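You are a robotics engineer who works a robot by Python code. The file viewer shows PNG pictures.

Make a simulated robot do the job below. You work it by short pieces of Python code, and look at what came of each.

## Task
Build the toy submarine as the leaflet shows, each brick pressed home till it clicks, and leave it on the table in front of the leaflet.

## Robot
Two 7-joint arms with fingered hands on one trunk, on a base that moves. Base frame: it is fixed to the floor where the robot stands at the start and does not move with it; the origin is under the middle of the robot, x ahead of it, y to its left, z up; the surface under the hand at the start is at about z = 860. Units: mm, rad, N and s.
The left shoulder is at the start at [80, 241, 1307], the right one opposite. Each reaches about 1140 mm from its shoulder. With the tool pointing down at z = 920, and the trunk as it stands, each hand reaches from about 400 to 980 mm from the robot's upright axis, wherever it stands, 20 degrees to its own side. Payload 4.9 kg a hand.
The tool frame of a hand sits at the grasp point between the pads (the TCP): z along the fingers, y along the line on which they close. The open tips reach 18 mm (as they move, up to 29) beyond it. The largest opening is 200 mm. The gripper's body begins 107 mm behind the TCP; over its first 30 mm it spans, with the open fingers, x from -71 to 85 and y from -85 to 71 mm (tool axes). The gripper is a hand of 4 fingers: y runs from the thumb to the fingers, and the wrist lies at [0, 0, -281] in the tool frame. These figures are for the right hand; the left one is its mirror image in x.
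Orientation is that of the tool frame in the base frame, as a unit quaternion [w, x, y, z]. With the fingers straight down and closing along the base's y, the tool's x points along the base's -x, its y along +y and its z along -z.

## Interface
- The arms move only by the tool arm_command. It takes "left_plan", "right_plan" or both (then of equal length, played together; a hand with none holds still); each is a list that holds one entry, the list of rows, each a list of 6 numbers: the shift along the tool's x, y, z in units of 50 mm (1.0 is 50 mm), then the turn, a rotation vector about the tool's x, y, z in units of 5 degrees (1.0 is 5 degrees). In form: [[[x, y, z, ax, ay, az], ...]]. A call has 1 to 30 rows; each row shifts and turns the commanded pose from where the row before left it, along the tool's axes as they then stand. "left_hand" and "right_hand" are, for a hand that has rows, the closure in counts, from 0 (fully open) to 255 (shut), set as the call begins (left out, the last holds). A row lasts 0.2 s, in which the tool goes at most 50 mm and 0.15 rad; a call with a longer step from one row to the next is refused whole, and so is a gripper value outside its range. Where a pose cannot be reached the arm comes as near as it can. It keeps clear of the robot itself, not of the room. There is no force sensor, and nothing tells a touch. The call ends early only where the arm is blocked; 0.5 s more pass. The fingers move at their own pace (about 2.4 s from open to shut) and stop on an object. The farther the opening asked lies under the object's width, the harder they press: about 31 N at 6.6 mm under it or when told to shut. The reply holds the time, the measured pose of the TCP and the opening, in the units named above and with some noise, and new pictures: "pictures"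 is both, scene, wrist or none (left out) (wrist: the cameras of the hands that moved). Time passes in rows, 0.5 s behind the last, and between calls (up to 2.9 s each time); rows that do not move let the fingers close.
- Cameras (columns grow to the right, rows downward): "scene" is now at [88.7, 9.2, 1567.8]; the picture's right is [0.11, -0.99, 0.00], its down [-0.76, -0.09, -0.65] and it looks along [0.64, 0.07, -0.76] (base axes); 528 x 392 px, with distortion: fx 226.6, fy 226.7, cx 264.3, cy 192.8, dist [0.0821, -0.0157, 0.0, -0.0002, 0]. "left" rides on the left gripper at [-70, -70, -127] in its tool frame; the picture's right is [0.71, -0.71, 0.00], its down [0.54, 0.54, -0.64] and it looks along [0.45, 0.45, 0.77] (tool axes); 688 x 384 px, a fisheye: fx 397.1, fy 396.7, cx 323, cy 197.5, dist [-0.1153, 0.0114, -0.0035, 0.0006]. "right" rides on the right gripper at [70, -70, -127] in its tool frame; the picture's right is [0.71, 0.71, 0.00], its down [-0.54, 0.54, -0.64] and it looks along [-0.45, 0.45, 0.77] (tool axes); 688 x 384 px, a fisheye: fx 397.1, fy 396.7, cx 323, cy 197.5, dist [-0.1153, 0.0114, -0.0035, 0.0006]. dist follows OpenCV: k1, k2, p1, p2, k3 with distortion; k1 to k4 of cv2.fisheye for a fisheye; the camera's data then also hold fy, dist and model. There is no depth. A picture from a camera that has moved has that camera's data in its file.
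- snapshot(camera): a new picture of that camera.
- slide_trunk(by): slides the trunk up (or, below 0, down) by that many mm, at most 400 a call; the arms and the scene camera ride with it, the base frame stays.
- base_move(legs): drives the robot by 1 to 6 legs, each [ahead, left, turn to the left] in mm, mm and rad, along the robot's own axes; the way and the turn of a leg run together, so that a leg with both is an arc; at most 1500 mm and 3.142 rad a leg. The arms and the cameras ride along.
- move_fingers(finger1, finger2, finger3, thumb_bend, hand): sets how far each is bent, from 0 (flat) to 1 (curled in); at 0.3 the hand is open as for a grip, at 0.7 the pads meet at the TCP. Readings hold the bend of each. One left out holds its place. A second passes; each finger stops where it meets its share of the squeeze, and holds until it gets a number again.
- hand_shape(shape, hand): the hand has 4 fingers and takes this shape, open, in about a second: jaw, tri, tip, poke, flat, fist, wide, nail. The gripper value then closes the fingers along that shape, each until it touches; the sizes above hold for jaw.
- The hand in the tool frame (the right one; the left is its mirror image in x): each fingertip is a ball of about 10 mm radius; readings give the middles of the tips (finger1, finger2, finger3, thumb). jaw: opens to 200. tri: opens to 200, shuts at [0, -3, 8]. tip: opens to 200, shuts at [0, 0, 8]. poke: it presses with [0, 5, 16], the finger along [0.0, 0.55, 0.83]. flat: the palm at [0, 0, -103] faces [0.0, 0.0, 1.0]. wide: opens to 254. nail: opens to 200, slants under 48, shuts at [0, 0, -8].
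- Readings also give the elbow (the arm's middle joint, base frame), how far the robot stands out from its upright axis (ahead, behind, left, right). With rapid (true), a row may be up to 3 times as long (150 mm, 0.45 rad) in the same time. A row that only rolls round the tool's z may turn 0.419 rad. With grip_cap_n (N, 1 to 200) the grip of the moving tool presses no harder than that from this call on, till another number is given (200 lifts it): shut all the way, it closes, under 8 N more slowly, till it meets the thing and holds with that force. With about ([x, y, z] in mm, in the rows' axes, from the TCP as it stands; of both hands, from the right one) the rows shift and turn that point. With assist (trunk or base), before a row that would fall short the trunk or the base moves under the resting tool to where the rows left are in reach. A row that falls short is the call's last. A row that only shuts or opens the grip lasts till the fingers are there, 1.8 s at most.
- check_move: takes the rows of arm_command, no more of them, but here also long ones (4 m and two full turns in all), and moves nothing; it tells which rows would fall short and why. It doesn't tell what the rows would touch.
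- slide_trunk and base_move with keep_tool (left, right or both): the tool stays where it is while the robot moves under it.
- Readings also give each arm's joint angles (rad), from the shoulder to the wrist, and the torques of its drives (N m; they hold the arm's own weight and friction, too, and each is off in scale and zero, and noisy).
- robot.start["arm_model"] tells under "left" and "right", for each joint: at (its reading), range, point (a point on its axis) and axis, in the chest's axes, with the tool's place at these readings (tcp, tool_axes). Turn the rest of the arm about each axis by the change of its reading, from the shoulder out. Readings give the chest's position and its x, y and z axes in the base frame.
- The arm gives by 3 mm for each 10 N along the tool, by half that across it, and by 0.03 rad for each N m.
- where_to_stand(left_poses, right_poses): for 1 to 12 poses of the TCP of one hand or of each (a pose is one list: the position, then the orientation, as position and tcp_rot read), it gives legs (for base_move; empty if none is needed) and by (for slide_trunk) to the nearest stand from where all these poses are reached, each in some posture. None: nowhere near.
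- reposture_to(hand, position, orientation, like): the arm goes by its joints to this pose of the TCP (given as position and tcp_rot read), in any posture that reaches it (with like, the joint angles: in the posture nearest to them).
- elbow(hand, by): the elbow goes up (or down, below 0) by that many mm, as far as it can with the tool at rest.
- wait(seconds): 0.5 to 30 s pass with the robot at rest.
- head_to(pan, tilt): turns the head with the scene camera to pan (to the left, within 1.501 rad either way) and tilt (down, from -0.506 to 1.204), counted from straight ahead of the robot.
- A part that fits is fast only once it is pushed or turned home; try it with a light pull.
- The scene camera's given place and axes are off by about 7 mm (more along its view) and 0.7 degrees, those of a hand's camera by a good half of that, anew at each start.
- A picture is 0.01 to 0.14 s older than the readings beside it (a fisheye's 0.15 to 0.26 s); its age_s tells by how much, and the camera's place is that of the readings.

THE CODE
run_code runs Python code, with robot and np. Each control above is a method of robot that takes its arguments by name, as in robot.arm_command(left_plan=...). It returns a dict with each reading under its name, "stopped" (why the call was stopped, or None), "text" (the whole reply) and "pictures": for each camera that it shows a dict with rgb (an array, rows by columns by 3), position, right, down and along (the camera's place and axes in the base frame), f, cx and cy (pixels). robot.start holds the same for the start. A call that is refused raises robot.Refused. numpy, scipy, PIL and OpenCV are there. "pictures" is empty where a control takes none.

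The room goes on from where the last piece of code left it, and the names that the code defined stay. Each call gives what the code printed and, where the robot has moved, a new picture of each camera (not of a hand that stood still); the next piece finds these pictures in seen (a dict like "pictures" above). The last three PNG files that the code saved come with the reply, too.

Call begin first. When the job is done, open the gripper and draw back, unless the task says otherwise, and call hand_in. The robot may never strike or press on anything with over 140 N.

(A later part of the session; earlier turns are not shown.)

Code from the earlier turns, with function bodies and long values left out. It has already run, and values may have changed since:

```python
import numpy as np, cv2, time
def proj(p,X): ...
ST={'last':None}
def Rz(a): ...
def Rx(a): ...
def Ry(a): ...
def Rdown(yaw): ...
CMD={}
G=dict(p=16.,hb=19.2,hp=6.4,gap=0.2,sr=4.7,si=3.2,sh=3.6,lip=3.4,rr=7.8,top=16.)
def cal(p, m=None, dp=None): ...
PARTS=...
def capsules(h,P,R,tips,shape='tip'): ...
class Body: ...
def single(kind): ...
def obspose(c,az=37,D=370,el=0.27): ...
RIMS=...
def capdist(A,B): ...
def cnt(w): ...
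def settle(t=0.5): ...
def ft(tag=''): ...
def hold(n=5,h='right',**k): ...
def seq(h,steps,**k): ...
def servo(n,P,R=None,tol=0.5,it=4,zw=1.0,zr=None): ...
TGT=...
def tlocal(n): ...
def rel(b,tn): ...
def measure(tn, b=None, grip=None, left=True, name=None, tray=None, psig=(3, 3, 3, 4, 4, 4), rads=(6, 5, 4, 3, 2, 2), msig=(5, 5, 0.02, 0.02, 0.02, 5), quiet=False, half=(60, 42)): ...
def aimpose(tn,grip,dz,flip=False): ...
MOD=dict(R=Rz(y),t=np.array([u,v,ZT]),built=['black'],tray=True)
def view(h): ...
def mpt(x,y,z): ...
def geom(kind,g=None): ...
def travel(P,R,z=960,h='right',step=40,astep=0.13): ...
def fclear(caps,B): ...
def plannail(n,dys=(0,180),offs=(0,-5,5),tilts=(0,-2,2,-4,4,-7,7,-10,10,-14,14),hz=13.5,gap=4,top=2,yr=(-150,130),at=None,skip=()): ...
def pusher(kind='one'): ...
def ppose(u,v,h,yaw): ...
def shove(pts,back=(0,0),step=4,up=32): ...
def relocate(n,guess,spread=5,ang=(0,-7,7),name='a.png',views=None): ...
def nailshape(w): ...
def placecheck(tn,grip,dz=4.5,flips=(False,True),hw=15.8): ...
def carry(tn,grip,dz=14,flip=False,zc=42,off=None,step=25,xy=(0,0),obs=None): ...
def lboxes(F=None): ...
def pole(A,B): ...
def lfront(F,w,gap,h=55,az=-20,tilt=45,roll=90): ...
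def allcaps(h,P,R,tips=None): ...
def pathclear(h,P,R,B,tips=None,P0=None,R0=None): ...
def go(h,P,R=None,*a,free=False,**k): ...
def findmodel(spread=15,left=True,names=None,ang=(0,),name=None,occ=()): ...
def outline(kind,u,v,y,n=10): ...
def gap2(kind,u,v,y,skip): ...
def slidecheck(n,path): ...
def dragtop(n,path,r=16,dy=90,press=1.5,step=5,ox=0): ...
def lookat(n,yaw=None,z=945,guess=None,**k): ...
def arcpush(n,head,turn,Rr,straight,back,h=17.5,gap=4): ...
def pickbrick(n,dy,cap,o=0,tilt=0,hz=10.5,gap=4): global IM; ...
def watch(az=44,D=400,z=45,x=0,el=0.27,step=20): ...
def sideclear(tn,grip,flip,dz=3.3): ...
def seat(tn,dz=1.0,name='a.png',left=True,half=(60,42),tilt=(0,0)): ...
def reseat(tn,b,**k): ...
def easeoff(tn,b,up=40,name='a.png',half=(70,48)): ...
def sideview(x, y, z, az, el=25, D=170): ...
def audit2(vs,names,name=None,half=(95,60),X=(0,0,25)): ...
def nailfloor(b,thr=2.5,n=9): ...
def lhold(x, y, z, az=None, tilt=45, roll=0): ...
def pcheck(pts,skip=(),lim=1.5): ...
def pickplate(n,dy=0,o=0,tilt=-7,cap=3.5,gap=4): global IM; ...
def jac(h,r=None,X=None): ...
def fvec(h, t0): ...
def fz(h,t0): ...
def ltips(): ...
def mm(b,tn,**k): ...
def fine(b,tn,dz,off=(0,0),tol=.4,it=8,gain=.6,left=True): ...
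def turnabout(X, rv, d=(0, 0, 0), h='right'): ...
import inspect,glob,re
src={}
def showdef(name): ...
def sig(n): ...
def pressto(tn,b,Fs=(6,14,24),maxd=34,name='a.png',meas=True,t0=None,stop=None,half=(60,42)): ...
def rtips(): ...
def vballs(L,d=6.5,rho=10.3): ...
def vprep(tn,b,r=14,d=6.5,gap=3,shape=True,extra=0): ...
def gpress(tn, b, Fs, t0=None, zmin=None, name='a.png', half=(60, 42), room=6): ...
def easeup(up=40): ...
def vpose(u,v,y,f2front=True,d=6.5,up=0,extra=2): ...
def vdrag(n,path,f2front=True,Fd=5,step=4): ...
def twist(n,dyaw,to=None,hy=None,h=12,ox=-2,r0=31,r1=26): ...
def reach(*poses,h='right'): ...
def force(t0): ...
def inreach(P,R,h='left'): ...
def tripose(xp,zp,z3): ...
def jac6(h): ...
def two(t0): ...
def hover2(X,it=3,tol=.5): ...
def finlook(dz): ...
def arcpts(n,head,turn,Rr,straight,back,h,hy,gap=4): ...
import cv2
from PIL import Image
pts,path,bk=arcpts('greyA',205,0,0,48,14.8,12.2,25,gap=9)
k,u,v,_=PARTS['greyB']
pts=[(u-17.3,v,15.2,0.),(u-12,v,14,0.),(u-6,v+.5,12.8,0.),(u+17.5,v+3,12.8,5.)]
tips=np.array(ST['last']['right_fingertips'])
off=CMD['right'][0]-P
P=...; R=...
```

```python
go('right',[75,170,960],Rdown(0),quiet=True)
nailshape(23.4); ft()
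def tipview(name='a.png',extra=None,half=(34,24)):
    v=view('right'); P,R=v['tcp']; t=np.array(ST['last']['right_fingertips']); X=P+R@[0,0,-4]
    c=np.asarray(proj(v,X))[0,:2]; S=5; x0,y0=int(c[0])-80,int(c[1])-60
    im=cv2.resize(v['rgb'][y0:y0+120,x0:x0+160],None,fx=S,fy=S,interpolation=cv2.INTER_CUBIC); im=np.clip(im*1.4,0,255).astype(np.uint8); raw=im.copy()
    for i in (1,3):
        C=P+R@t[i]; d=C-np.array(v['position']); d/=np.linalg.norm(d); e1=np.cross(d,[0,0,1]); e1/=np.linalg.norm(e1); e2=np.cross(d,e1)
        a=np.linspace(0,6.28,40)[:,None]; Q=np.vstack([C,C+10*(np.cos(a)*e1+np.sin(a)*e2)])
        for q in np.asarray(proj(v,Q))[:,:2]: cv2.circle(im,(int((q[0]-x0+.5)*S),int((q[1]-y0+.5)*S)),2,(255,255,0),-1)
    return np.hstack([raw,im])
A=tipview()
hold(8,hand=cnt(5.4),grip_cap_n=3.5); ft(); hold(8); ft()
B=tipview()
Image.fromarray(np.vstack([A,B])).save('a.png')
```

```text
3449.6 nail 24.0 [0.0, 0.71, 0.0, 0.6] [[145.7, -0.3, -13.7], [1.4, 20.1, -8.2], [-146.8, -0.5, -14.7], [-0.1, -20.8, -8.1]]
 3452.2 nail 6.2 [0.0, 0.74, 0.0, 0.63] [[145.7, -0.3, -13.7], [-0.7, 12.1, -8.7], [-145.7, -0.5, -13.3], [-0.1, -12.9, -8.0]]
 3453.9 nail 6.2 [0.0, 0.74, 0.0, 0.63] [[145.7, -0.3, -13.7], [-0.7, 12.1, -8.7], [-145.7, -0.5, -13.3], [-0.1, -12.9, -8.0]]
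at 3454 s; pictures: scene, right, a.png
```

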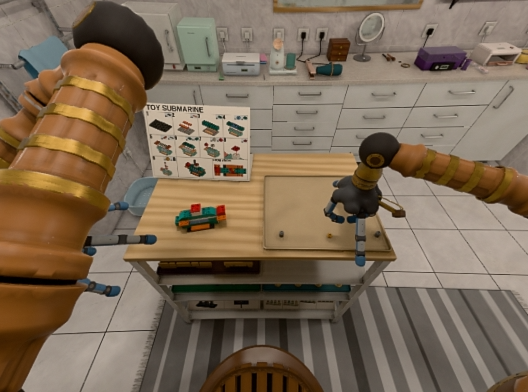

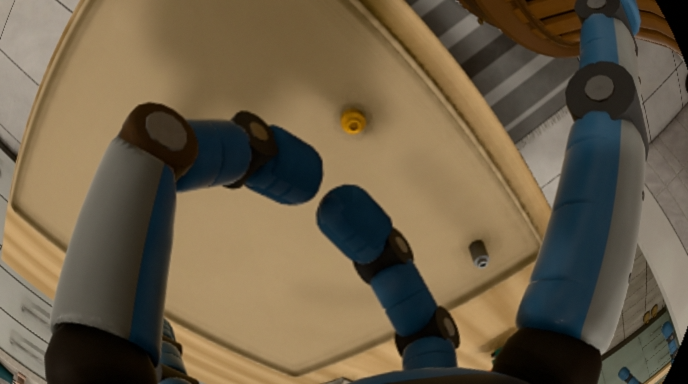

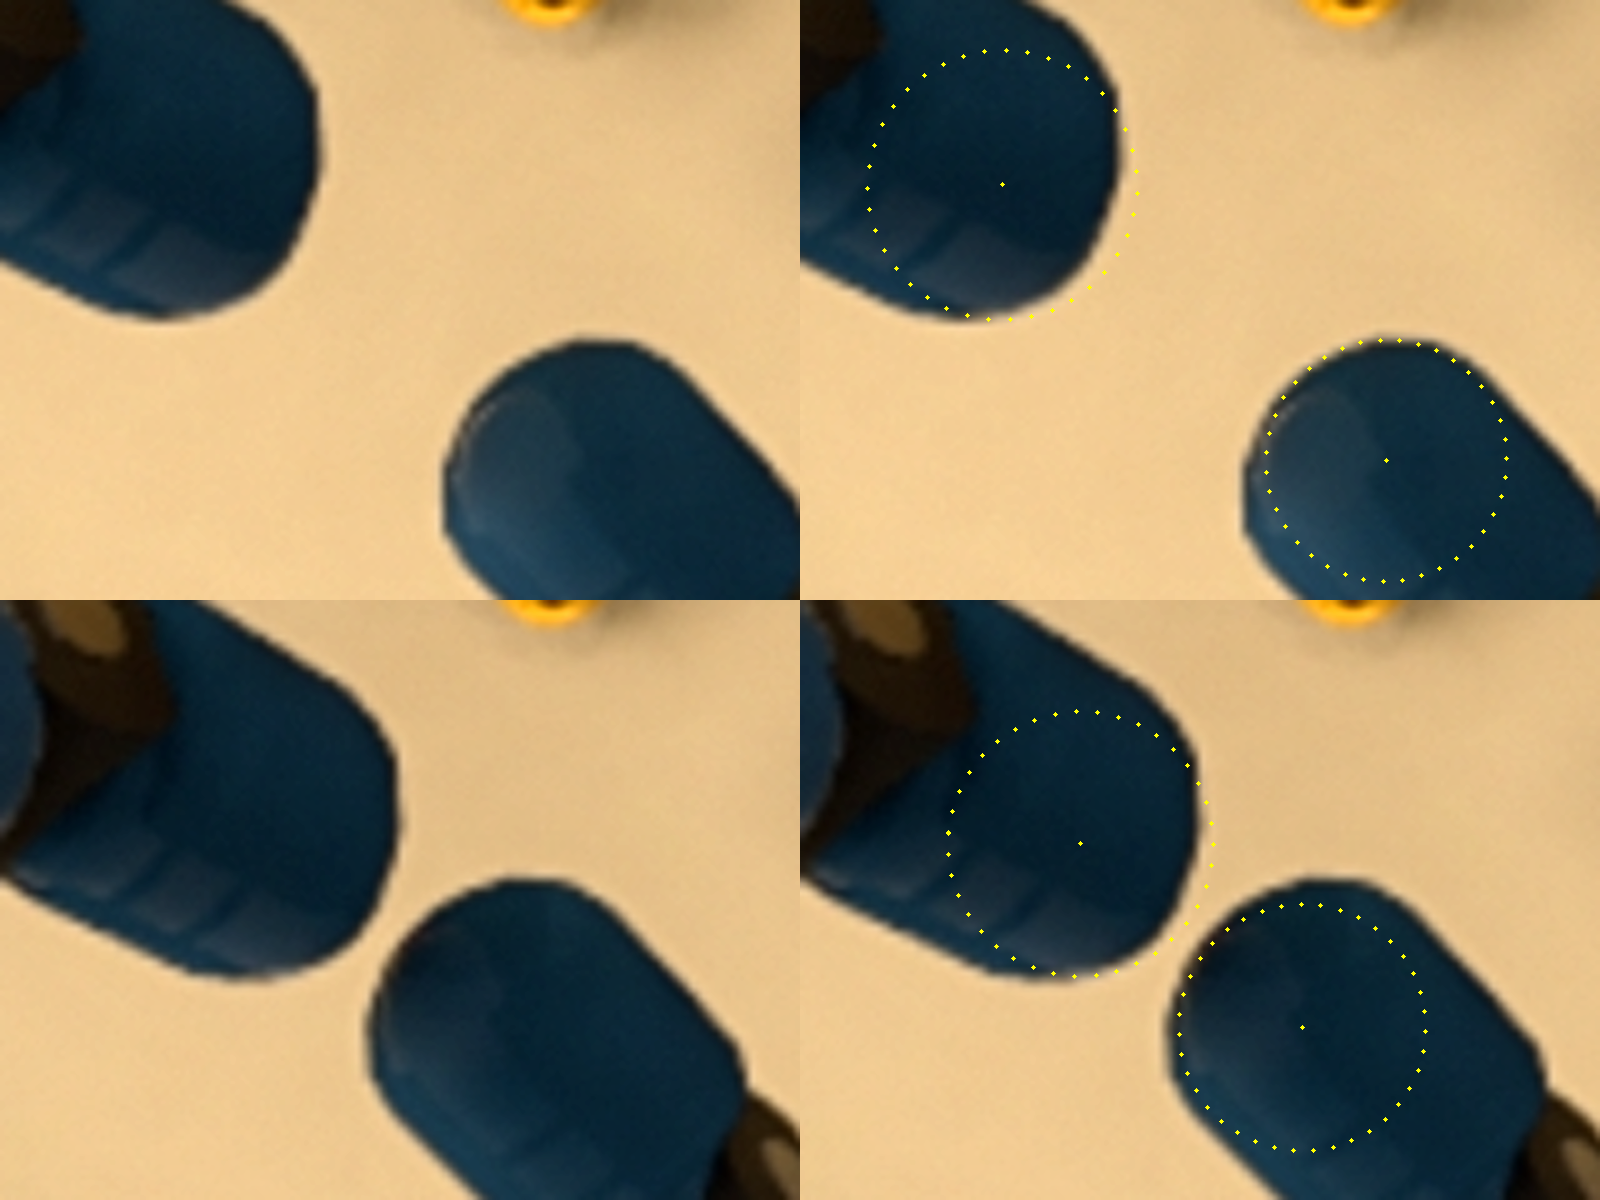

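```python
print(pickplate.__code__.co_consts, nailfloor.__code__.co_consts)
plannail('yellow',dys=(0,),offs=(0,),tilts=(-7,),hz=13.5)
b=pickplate('yellow',dy=0,tilt=-7,cap=3.5,gap=4)
```

```text
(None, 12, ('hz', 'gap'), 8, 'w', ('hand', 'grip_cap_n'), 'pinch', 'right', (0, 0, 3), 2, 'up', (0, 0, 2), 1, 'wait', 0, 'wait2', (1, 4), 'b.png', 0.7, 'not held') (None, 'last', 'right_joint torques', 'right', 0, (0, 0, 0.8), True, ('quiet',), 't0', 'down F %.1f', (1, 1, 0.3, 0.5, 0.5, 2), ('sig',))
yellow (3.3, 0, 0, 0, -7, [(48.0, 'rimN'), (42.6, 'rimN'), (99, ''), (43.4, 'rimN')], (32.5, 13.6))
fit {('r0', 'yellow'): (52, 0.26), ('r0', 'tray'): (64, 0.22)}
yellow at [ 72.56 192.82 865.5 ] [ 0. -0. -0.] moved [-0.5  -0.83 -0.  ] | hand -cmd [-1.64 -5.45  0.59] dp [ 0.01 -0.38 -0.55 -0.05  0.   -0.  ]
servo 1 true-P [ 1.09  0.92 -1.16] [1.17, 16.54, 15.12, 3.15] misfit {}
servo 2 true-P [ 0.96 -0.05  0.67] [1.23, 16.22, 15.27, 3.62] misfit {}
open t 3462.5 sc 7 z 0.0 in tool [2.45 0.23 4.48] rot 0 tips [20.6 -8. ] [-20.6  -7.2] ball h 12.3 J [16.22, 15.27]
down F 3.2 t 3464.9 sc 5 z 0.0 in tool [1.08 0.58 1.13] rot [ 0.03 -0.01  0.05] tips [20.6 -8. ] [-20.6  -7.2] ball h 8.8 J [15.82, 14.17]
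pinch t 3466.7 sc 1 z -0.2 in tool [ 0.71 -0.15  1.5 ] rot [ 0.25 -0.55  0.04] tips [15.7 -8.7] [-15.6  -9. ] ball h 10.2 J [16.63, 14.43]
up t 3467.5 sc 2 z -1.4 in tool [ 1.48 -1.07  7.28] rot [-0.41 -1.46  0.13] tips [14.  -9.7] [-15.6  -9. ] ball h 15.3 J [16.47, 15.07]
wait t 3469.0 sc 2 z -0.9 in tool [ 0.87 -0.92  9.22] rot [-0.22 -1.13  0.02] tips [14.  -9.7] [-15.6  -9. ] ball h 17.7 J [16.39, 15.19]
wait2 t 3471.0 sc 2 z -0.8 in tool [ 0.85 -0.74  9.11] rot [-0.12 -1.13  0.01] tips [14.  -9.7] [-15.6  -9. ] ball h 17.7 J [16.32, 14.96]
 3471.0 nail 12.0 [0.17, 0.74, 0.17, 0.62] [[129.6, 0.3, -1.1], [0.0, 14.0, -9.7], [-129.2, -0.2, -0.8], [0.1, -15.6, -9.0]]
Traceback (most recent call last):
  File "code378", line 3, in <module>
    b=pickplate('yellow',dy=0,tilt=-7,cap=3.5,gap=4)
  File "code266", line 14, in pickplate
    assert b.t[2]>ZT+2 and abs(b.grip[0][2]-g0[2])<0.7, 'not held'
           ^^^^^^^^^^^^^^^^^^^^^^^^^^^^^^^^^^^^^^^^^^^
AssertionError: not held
at 3471 s; pictures: scene, right, b.png
```

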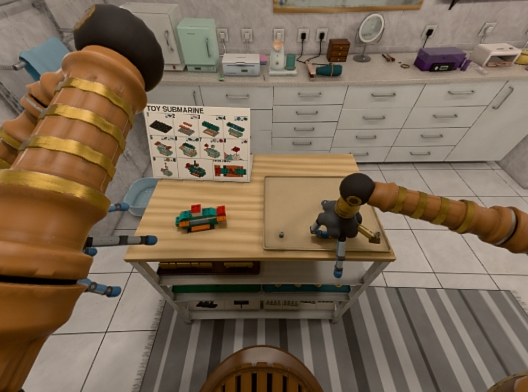

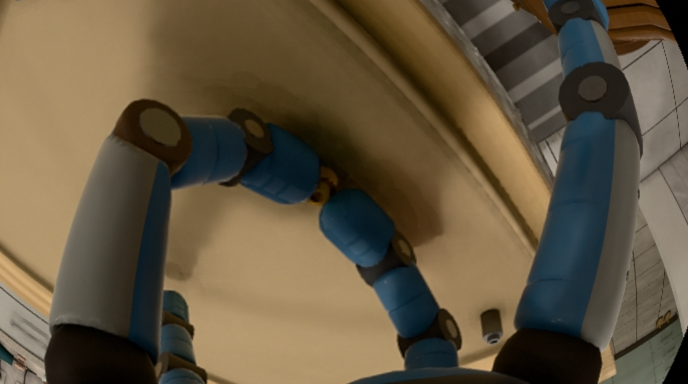

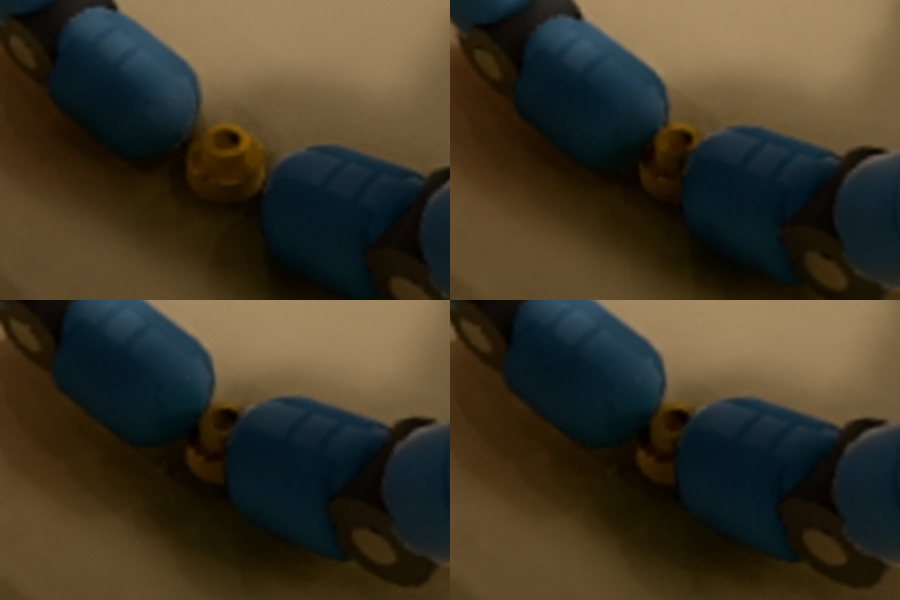

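```python
def fixcrop(v,S=8,c=(323,186),h=(45,34),gain=1.8):
    return np.clip(cv2.resize(v['rgb'][c[1]-h[1]:c[1]+h[1],c[0]-h[0]:c[0]+h[0]],None,fx=S,fy=S,interpolation=cv2.INTER_CUBIC)*gain,0,255).astype(np.uint8)
A=fixcrop(view('right'))
seq('right',[[0,0,3]]*2); settle(1)
B=fixcrop(view('right')); ft()
Image.fromarray(np.hstack([A,B])).save('a.png')
```

```text
3472.8 nail 12.0 [0.17, 0.74, 0.17, 0.62] [[129.6, 0.3, -1.1], [0.0, 14.0, -9.7], [-129.2, -0.2, -0.8], [0.1, -15.6, -9.0]]
at 3473 s; pictures: scene, right, a.png
```

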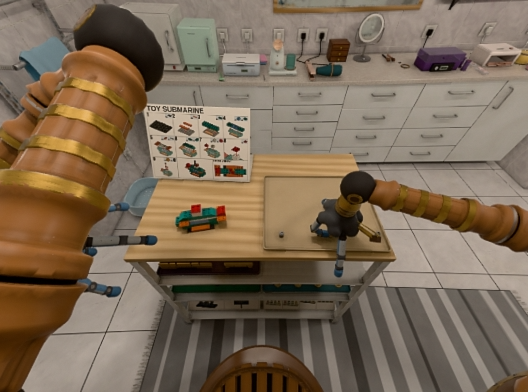

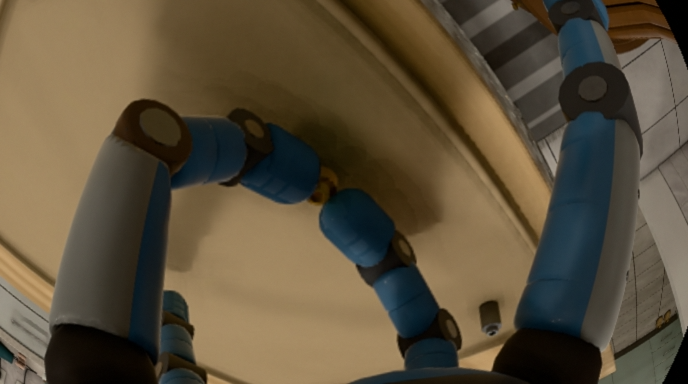

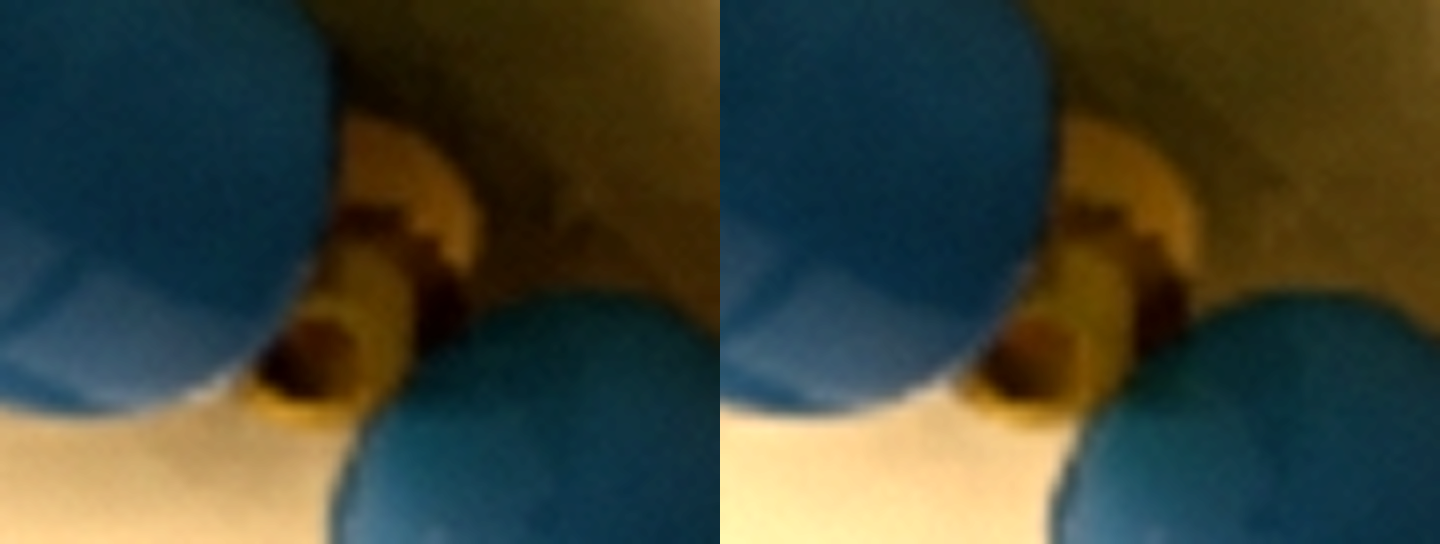

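```python
from scipy.optimize import least_squares
v=view('right'); P,R=v['tcp']
px=lambda x,y:np.array([278+x/8-.5,152+y/8-.5])
hole=px(310,357); bot=[px(345,113),px(390,120),px(430,143),px(465,180),px(482,225)]; top=[px(345,208),px(390,205),px(435,238),px(468,285)]; stud=[px(245,385),px(290,420),px(340,428)]; side=[px(415,300),px(412,350)]
def circ(p,r,z,n=180):
    a=np.linspace(0,2*np.pi,n); Rp=R@Rx(180)@Rx(p[3])@Ry(p[4]); return np.asarray(proj(v,P+R@p[:3]+np.c_[r*np.cos(a),r*np.sin(a),np.full(n,z)]@Rp.T))[:,:2]
def res(p):
    d=lambda pts,C:[np.linalg.norm(C-q,axis=1).min() for q in pts]
    return np.r_[circ(p,0,10.85,2)[0]-hole,d(bot,circ(p,7.7,0)),d(top,circ(p,7.7,6.4)),d(stud,circ(p,4.6,10.85)),(p[1]+.8)/1.,(p[2]-3.5)/2,p[3]/8]
best=min((least_squares(res,[0,-.8,3.5,0,t0_],diff_step=None,x_scale=[1,1,1,5,5],jac='3-point') for t0_ in (-25,-10,7,25)),key=lambda r:r.cost); p=best.x; print(p,best.cost)
def ov(p):
    im=fixcrop(v)
    for r,z in ((7.7,0),(7.7,6.4),(4.6,10.85),(2.66,10.85)):
        for q in circ(p,r,z,50): cv2.circle(im,(int((q[0]+.5-278)*8),int((q[1]+.5-152)*8)),2,(0,255,255),-1)
    return im
Rp=R@Rx(180)@Rx(p[3])@Ry(p[4]); print('axis in world',Rp[:,2])
Image.fromarray(np.hstack([ov(p),ov(np.array([1.5,-.8,3.5,0,7]))])).save('a.png')
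```

```text
[-2.08 -0.17  5.12  1.54 -9.2 ] 4.337618228350019
axis in world [0.04 0.03 1.  ]
at 3473 s; pictures: a.png
```

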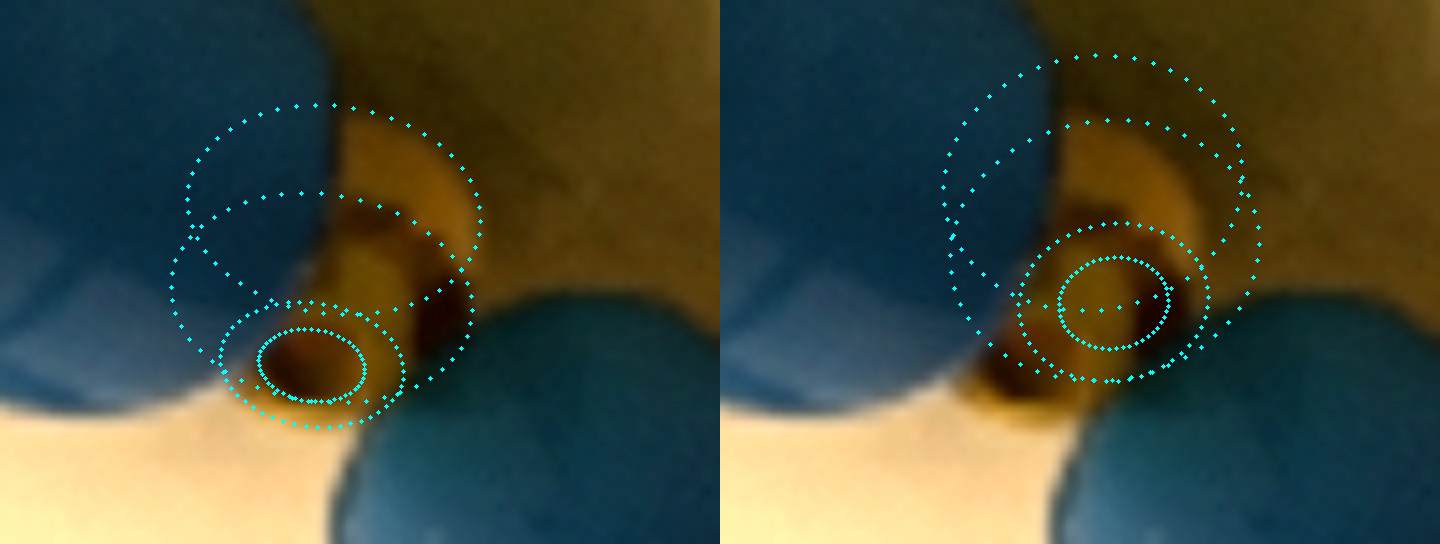

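```python
grip=(np.array([-1.4,-.8,4.1]),Rx(180)@Rx(1.)@Ry(-8.5)@Rz(180))
if 'yellow' in PARTS: del PARTS['yellow']
placecheck('lamp',grip,flips=(-135,),hw=7.7)
Pa,Ra=aimpose('lamp',grip,4,-135)
for az,D in ((52,400),(56,400),(60,400),(60,380)):
    P,R=obspose(mpt(0,0,90),az,D,.27); print(az,D,inreach(P,R),round(capdist(allcaps('right',Pa,Ra),allcaps('left',P,R))))
print(pathclear('right',Pa,Ra,lboxes()))
seq('right',[[0,0,5]]*6); settle()
Image.fromarray(fixcrop(view('right'),gain=1.3)).save('a.png'); ft()
```

```text
lamp -135 [  1.   -8.5 -34.5] [[(72.6, 'MorF'), (2.5, 'Mlid'), (72.0, 'Mfin'), (1.7, 'Mlid')], [(83.9, 'table'), (5.4, 'Mlid'), (83.2, 'Mlid'), (4.3, 'Mlid')]]
52 400 True 49
56 400 True 47
60 400 True 46
60 380 True 29
(143.2, 'leaflet', 'f3')
 3475.0 nail 12.0 [0.17, 0.74, 0.17, 0.62] [[129.6, 0.3, -1.1], [0.0, 14.0, -9.7], [-129.2, -0.2, -0.8], [0.1, -15.6, -9.0]]
at 3475 s; pictures: scene, right, a.png
```

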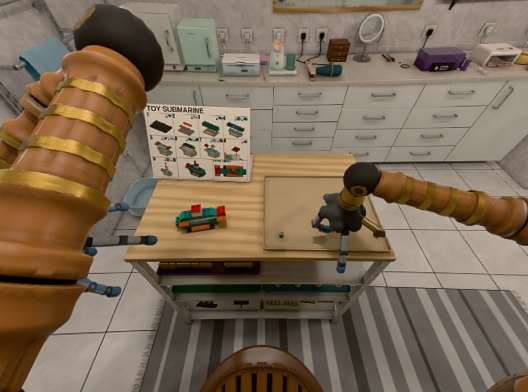

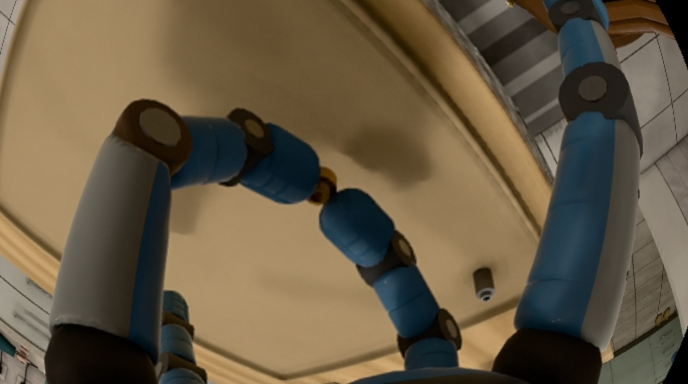

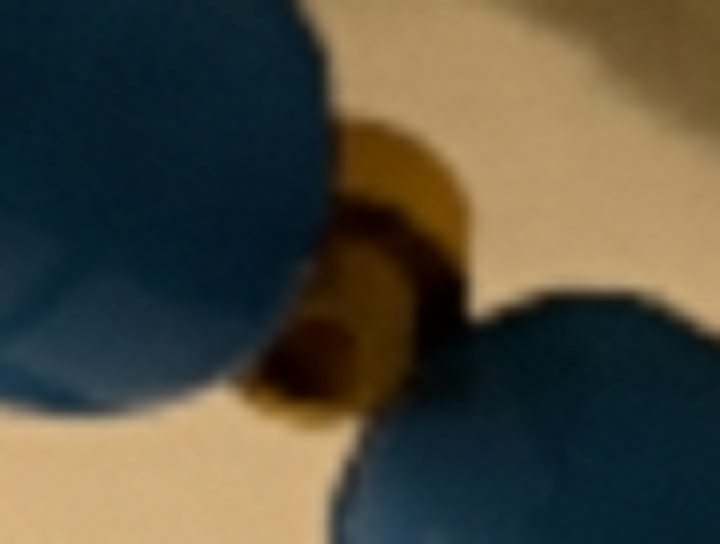

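```python
watch(56,395,x=0,z=92)
ST['off']=np.array([-1,-2.,1])
b=carry('lamp',grip,dz=18,flip=-135,zc=122,step=14)
b=measure('lamp',grip=b.grip,quiet=False,psig=(1.5,1.5,1.5,3,3,.1),rads=(4,3,2,2),name='a.png',half=(32,23))
```

```text
left err [-0.99 -1.26  2.1 ] [(100.2, 'table', 'th')]
lamp off [-3.22  5.29 17.18] ang [-0.38  0.31  0.  ] | in tool [ 0.25 -0.25  4.51] | model moved [ 0.65 -0.64 -0.18] | J [23.51, 17.25] cmd z-true 1.2
fit {('r0', 'lamp'): (11, 0.28), ('r0', 'model'): (999, 0.34), ('l1', 'lamp'): (12, 0.1), ('l1', 'model'): (794, 0.37)}
lamp off [-3.14  5.28 17.08] ang [-0.54  0.01  0.  ] | in tool [ 0.33 -0.2   4.59] | model moved [-0.28  0.34 -0.01] | J [23.51, 17.25] cmd z-true 1.2
at 3488 s; pictures: scene, right, left, a.png
```

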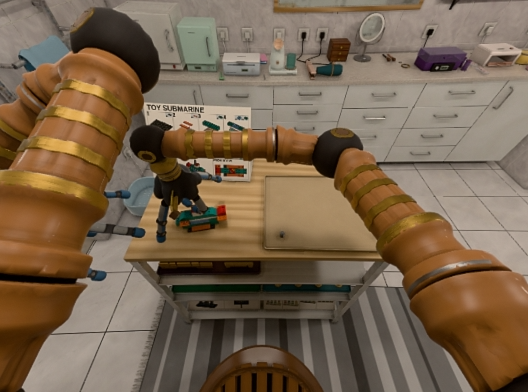

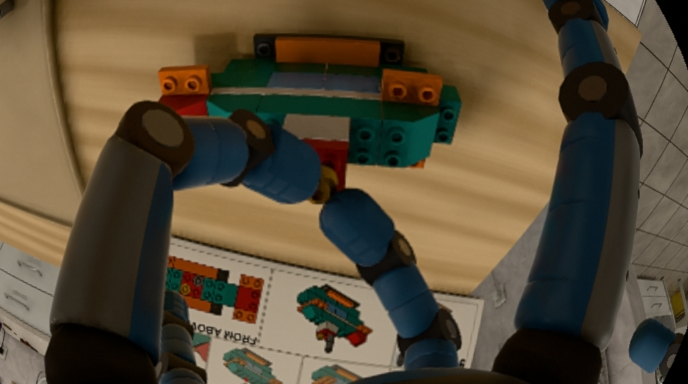

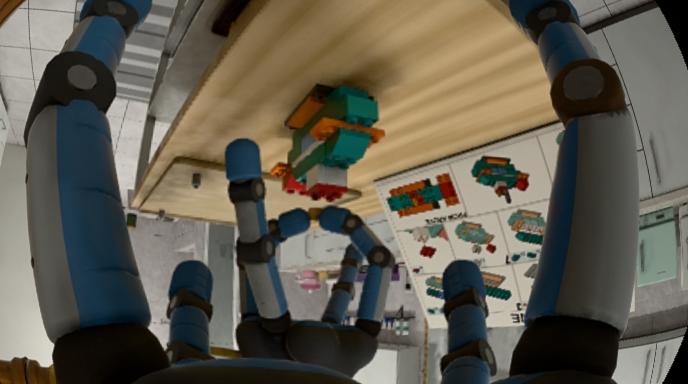

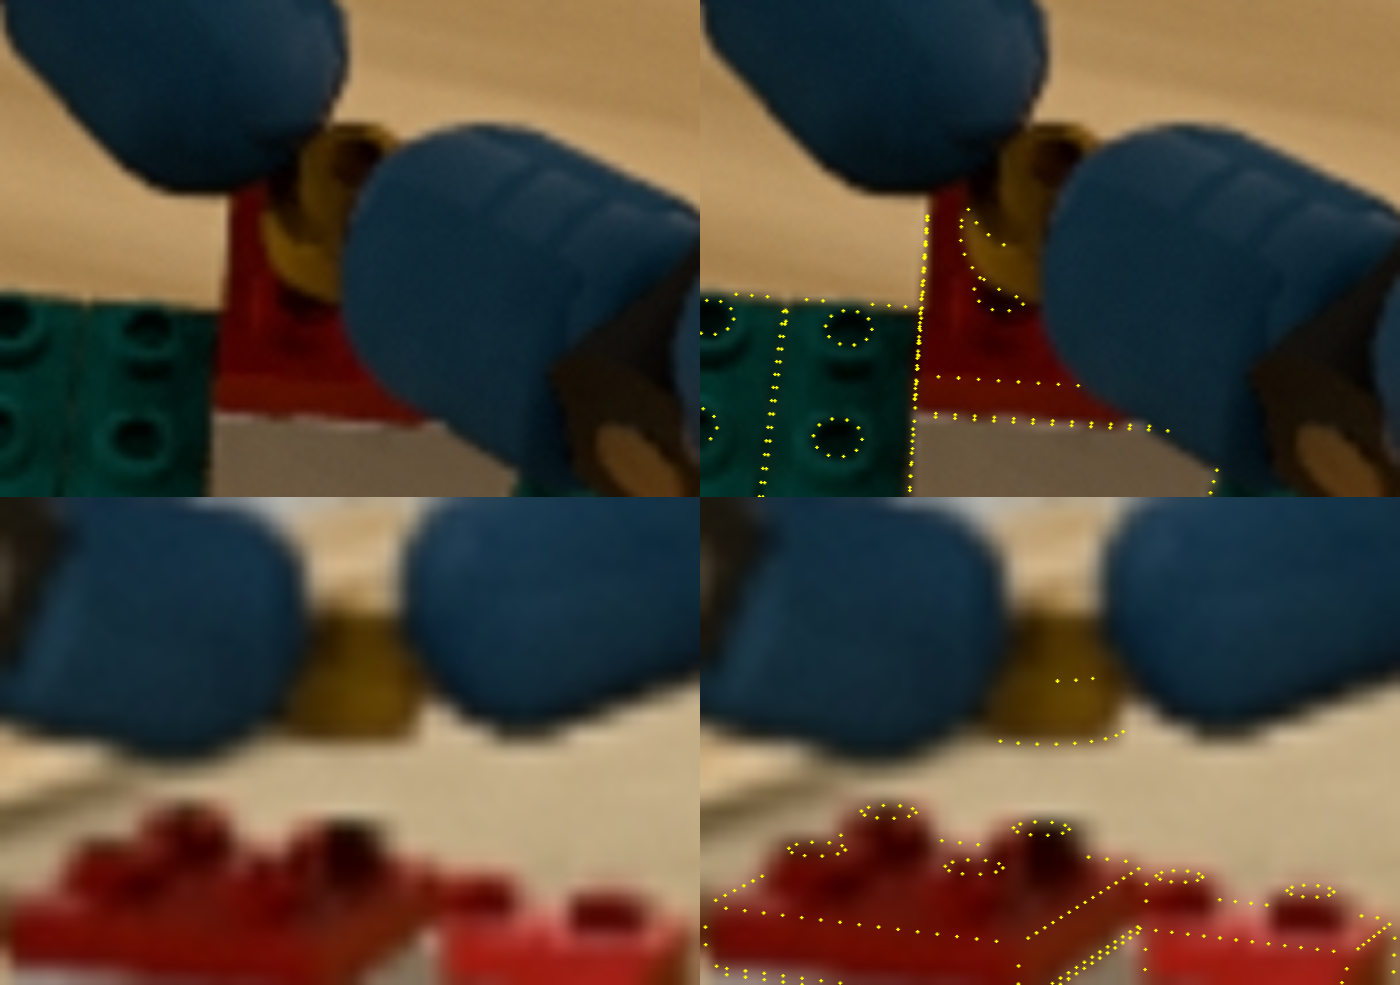

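```python
for n in ['show','truepose','proj','view','fit','adj','moved']: showdef(n)
```

```text
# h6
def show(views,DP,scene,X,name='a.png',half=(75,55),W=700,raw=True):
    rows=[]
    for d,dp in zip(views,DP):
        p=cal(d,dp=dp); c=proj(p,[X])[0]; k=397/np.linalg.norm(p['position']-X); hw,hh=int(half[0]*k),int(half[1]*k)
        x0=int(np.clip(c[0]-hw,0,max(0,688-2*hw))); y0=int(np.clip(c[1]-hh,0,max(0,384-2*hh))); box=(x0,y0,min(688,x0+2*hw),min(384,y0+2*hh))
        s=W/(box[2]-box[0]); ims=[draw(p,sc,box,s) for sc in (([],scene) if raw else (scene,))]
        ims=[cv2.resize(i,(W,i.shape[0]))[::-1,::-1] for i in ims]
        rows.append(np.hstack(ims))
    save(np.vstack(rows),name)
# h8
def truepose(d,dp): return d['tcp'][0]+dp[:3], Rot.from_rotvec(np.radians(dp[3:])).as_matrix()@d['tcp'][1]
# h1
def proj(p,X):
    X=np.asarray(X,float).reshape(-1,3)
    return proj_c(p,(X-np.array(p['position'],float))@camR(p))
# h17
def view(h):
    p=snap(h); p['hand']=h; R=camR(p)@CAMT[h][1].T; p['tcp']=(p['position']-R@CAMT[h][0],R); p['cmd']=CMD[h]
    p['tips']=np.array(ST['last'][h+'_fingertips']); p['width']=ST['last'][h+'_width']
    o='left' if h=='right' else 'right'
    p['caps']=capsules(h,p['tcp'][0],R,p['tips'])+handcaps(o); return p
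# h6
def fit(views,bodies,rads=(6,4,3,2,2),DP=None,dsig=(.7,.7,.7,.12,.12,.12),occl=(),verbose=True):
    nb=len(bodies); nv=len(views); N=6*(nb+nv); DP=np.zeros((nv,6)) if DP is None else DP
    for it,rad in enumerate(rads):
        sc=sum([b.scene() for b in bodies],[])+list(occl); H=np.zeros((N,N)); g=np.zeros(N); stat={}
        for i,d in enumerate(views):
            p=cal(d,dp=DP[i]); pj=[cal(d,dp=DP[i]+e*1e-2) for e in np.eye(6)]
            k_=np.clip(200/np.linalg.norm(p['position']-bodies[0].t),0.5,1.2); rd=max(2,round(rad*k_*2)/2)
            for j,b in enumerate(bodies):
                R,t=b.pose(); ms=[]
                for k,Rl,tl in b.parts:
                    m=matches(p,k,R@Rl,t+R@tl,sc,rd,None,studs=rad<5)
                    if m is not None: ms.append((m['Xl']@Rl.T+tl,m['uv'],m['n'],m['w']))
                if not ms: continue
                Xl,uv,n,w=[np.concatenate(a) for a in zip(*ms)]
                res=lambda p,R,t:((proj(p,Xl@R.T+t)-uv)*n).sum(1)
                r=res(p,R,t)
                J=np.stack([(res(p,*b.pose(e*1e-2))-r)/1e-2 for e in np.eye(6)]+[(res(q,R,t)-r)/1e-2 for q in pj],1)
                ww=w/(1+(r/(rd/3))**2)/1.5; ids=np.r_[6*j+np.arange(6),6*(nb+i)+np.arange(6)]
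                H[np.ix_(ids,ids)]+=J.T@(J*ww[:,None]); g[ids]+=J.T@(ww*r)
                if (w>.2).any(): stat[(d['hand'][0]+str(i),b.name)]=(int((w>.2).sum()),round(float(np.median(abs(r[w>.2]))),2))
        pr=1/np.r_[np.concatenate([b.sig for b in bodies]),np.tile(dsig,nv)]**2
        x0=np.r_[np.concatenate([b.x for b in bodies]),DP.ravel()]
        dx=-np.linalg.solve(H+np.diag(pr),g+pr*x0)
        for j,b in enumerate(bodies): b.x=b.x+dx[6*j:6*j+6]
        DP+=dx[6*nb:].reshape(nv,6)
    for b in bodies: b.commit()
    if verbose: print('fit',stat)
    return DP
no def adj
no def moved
at 3488 s; pictures: none, as the robot has not moved
```

```python
open('h41.py','w').write('''
def ring(R,t,r,z,n=60):
    a=np.linspace(0,2*np.pi,n); return t+np.c_[r*np.cos(a),r*np.sin(a),np.full(n,z)]@R.T
def rcrop(p,X,half=(19,17),W=470,gain=1.5):
    # upright crop about X; returns the picture and the map from 3D points to its pixels
    c=proj(p,[X])[0]; k=397/np.linalg.norm(np.array(p['position'])-X); S=W/(2*half[0]*k); H=int(W*half[1]/half[0])
    xx,yy=np.meshgrid(np.arange(W),np.arange(H)); im=cv2.remap(p['rgb'],(c[0]-(xx-W/2)/S).astype(np.float32),(c[1]-(yy-H/2)/S).astype(np.float32),cv2.INTER_CUBIC)
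    return np.clip(im*gain,0,255).astype(np.uint8),(lambda Q:(c-proj(p,Q))*S+[W/2,H/2])
def rshow(b,tn,name='a.png',half=(19,17),gain=1.5,dzc=None):
    h=geom(TGT[tn][0])['h']; m=ST['m']; rows=[]; T=mpt(*TGT[tn][1:4])
    for d,dp in zip(m['vs'],m['DP']):
        p=cal(d,dp=dp); im,f=rcrop(p,b.t+[0,0,h/2-1 if dzc is None else dzc],half,gain=gain); o=im.copy()
        for Q,col in [(ring(b.R,b.t,r,z,44),(0,255,255)) for r,z in ((7.7,0),(7.7,h),(4.6,h+4.45),(2.66,h+4.45))]+[(ring(MOD['R'],T,r,4.45,30),(255,255,255)) for r in (4.6,2.66)]:
            for q in f(Q): cv2.circle(o,(int(round(q[0])),int(round(q[1]))),1,col,-1)
        rows.append(np.hstack([im,o]))
    Image.fromarray(np.vstack(rows)).save(name)
''')
exec(open('h41.py').read()); src[41]=open('h41.py').read()
rshow(b,'lamp')
```

```text
at 3488 s; pictures: a.png
```

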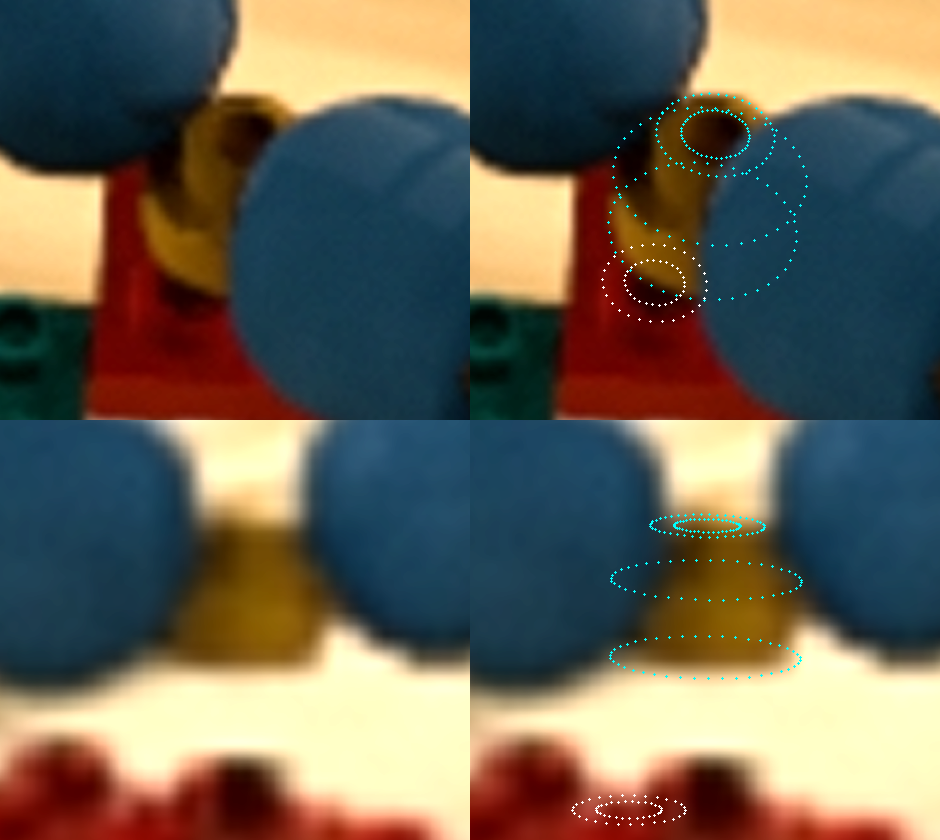

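```python
G0=(np.array([.7,-.6,3.95]),b.grip[1].copy())
def rmeas(tn,grip=None):
    return measure(tn,grip=G0 if grip is None else grip,quiet=True,psig=(.03,.03,.03,.05,.05,.05),rads=(2,))
def rgo(b,tn,dz,tol=.3,it=6,gain=.65):
    for i in range(it):
        t,e=rel(b,tn); d=np.array([0,0,dz])-t
        if np.abs(d[:2]).max()<tol and abs(d[2])<.7: break
        d=d*np.where(np.abs(d)>1.5,1,gain); n=int(max(1,np.ceil(np.linalg.norm(d)/3)))
        seq('right',[MOD['R']@d/n]*n); settle(); b=rmeas(tn)
    return b
b=rmeas('lamp')
b=rgo(b,'lamp',12,tol=.6,it=2)
b=rgo(b,'lamp',6.3)
rshow(b,'lamp',dzc=0)
```

```text
Traceback (most recent call last):
  File "code385", line 11, in <module>
    b=rmeas('lamp')
  File "code385", line 3, in rmeas
    return measure(tn,grip=G0 if grip is None else grip,quiet=True,psig=(.03,.03,.03,.05,.05,.05),rads=(2,))
TypeError: tuple indices must be integers or slices, not str
at 3488 s; pictures: none, as the robot has not moved
```

```python
GR=G0
for i in sorted(src):
    for l in src[i].splitlines():
        if re.search(r'\bG0\b',l): print(i,l[:220])
import types
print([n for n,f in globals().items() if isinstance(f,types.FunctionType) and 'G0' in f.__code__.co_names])
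```

```text
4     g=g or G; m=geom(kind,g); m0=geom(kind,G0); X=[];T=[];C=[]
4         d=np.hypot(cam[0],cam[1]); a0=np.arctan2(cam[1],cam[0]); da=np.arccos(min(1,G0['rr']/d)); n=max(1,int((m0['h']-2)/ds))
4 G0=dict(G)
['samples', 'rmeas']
at 3488 s; pictures: none, as the robot has not moved
```

```python
G0=dict(G)
def rmeas(tn,grip=None):
    return measure(tn,grip=GR if grip is None else grip,quiet=True,psig=(.03,.03,.03,.05,.05,.05),rads=(2,))
b=rmeas('lamp')
b=rgo(b,'lamp',12,tol=.6,it=2)
b=rgo(b,'lamp',6.3)
rshow(b,'lamp',dzc=0)
```

```text
lamp off [-3.11  5.88 17.67] ang [-0.54  0.01  0.  ] | in tool [ 0.67 -0.56  3.95] | model moved [-0.05  0.   -0.  ] | J [23.51, 17.25] cmd z-true 1.2
lamp off [-0.08 -0.68 12.72] ang [-0.57 -0.02  0.  ] | in tool [ 0.7  -0.46  3.95] | model moved [ 0.71 -0.46  0.04] | J [24.12, 17.22] cmd z-true 0.4
lamp off [ 0.35  0.83 11.91] ang [-0.57  0.04  0.  ] | in tool [ 0.69 -0.51  3.95] | model moved [-0.11  0.41  0.02] | J [24.18, 17.3] cmd z-true 0.8
lamp off [-0.21 -0.7   5.96] ang [-0.53  0.01  0.  ] | in tool [ 0.66 -0.4   3.94] | model moved [-0.16 -0.1  -0.01] | J [24.1, 17.2] cmd z-true 1.1
lamp off [0.03 0.14 6.18] ang [-0.56  0.04  0.  ] | in tool [ 0.69 -0.48  3.94] | model moved [-0.93  0.83 -0.07] | J [23.93, 17.28] cmd z-true 1.1
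at 3492 s; pictures: scene, right, a.png
```

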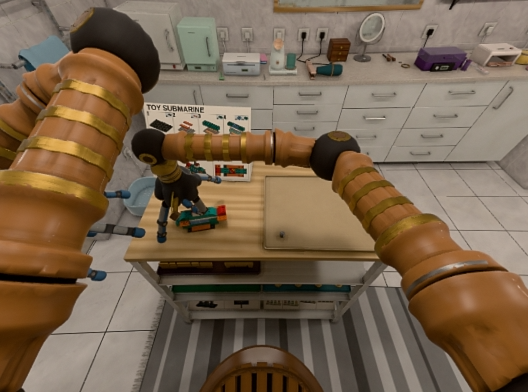

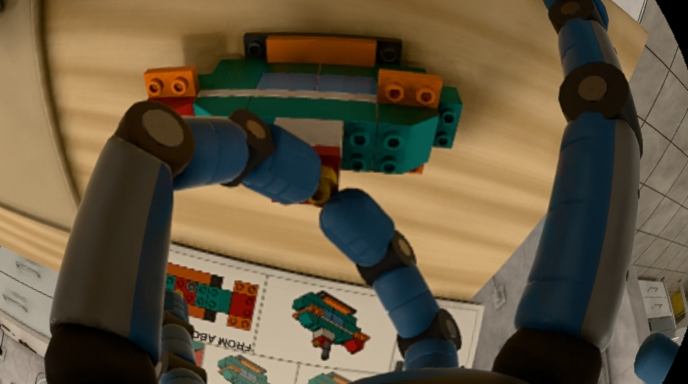

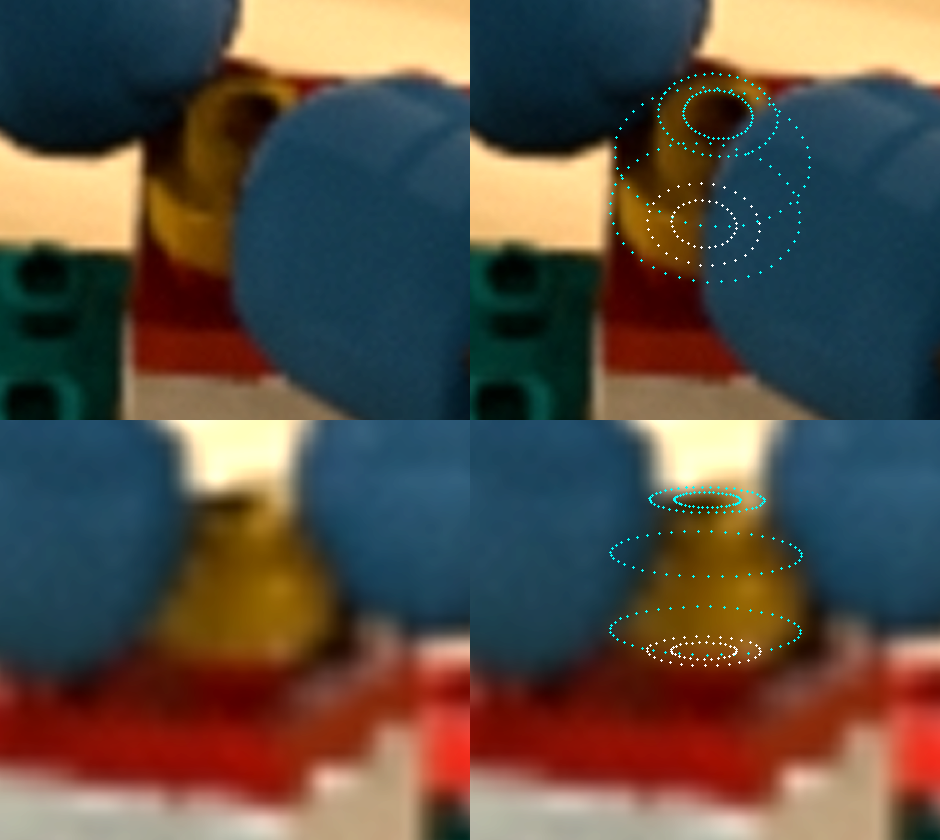

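```python
t0=np.array(ST['last']['right_joint torques']); ST['t0']=t0
for i in range(4):
    seq('right',[[0,0,-.9]]); print(i,'fz %.1f'%fz('right',t0),ST['last']['right_fingertips'][1],ST['last']['right_fingertips'][3])
settle(); b=rmeas('lamp'); print('fz %.1f'%fz('right',t0))
rshow(b,'lamp',dzc=0)
```

```text
0 fz 0.2 [-0.3, 14.2, -7.9] [0.0, -14.5, -7.9]
1 fz 0.2 [-0.3, 14.2, -7.9] [0.0, -14.5, -7.9]
2 fz 0.9 [0.6, 15.0, -7.9] [0.5, -13.7, -9.3]
3 fz 1.0 [0.6, 15.0, -7.9] [0.5, -13.7, -9.3]
lamp off [-0.16  0.28  3.4 ] ang [-0.56 -0.04  0.  ] | in tool [ 0.64 -0.47  3.96] | model moved [ 0.32 -0.36 -0.21] | J [23.51, 16.59] cmd z-true 0.3
fz 1.1
at 3495 s; pictures: scene, a.png
```

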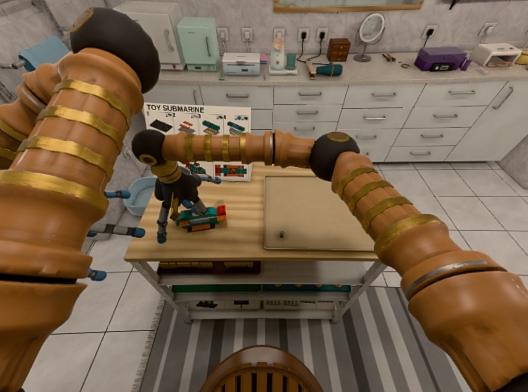

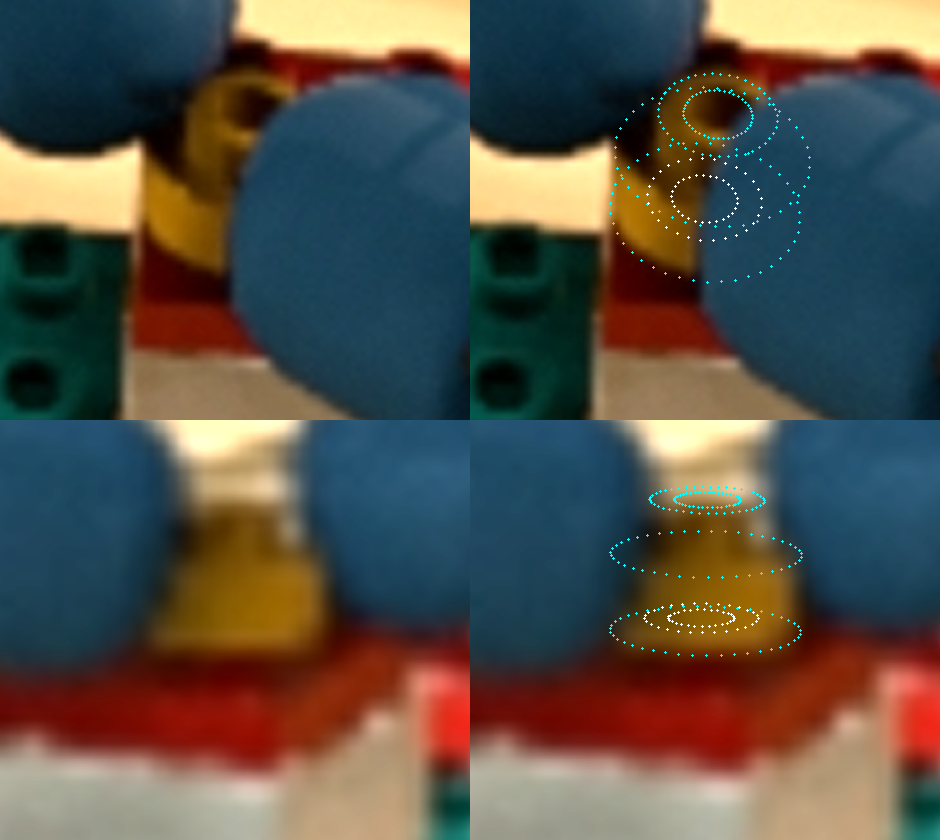

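```python
for i in range(8):
    seq('right',[[0,0,-1.]]); F=fz('right',t0); print(i,'fz %.1f'%F,ST['last']['right_fingertips'][1],ST['last']['right_fingertips'][3])
    if F>6.5: break
settle(); b=rmeas('lamp'); print('fz %.1f'%fz('right',t0))
k,Rl,tl_=tlocal('lamp'); bs=Body(single(k),MOD['R']@Rl,mpt(*tl_),(1,1,1,1,1,1),'lamp')
rshow(bs,'lamp',dzc=3)
```

```text
0 fz 2.8 [-0.5, 13.8, -8.0] [0.6, -14.2, -8.3]
1 fz 3.6 [0.3, 14.1, -9.4] [0.6, -14.2, -8.3]
2 fz 3.9 [0.3, 14.1, -9.4] [0.6, -14.2, -8.3]
3 fz 4.3 [0.6, 15.3, -9.1] [0.6, -14.2, -8.3]
4 fz 5.4 [0.2, 15.4, -7.8] [0.6, -14.2, -8.3]
5 fz 5.0 [0.2, 15.4, -7.8] [0.6, -14.2, -8.3]
6 fz 7.4 [-0.4, 15.6, -9.0] [1.0, -13.1, -9.2]
lamp off [-0.17  0.35 -0.66] ang [-0.58 -0.1   0.  ] | in tool [ 0.52 -0.46  3.96] | model moved [0.6  0.33 0.14] | J [21.27, 13.4] cmd z-true -2.6
fz 6.6
at 3498 s; pictures: scene, right, a.png
```

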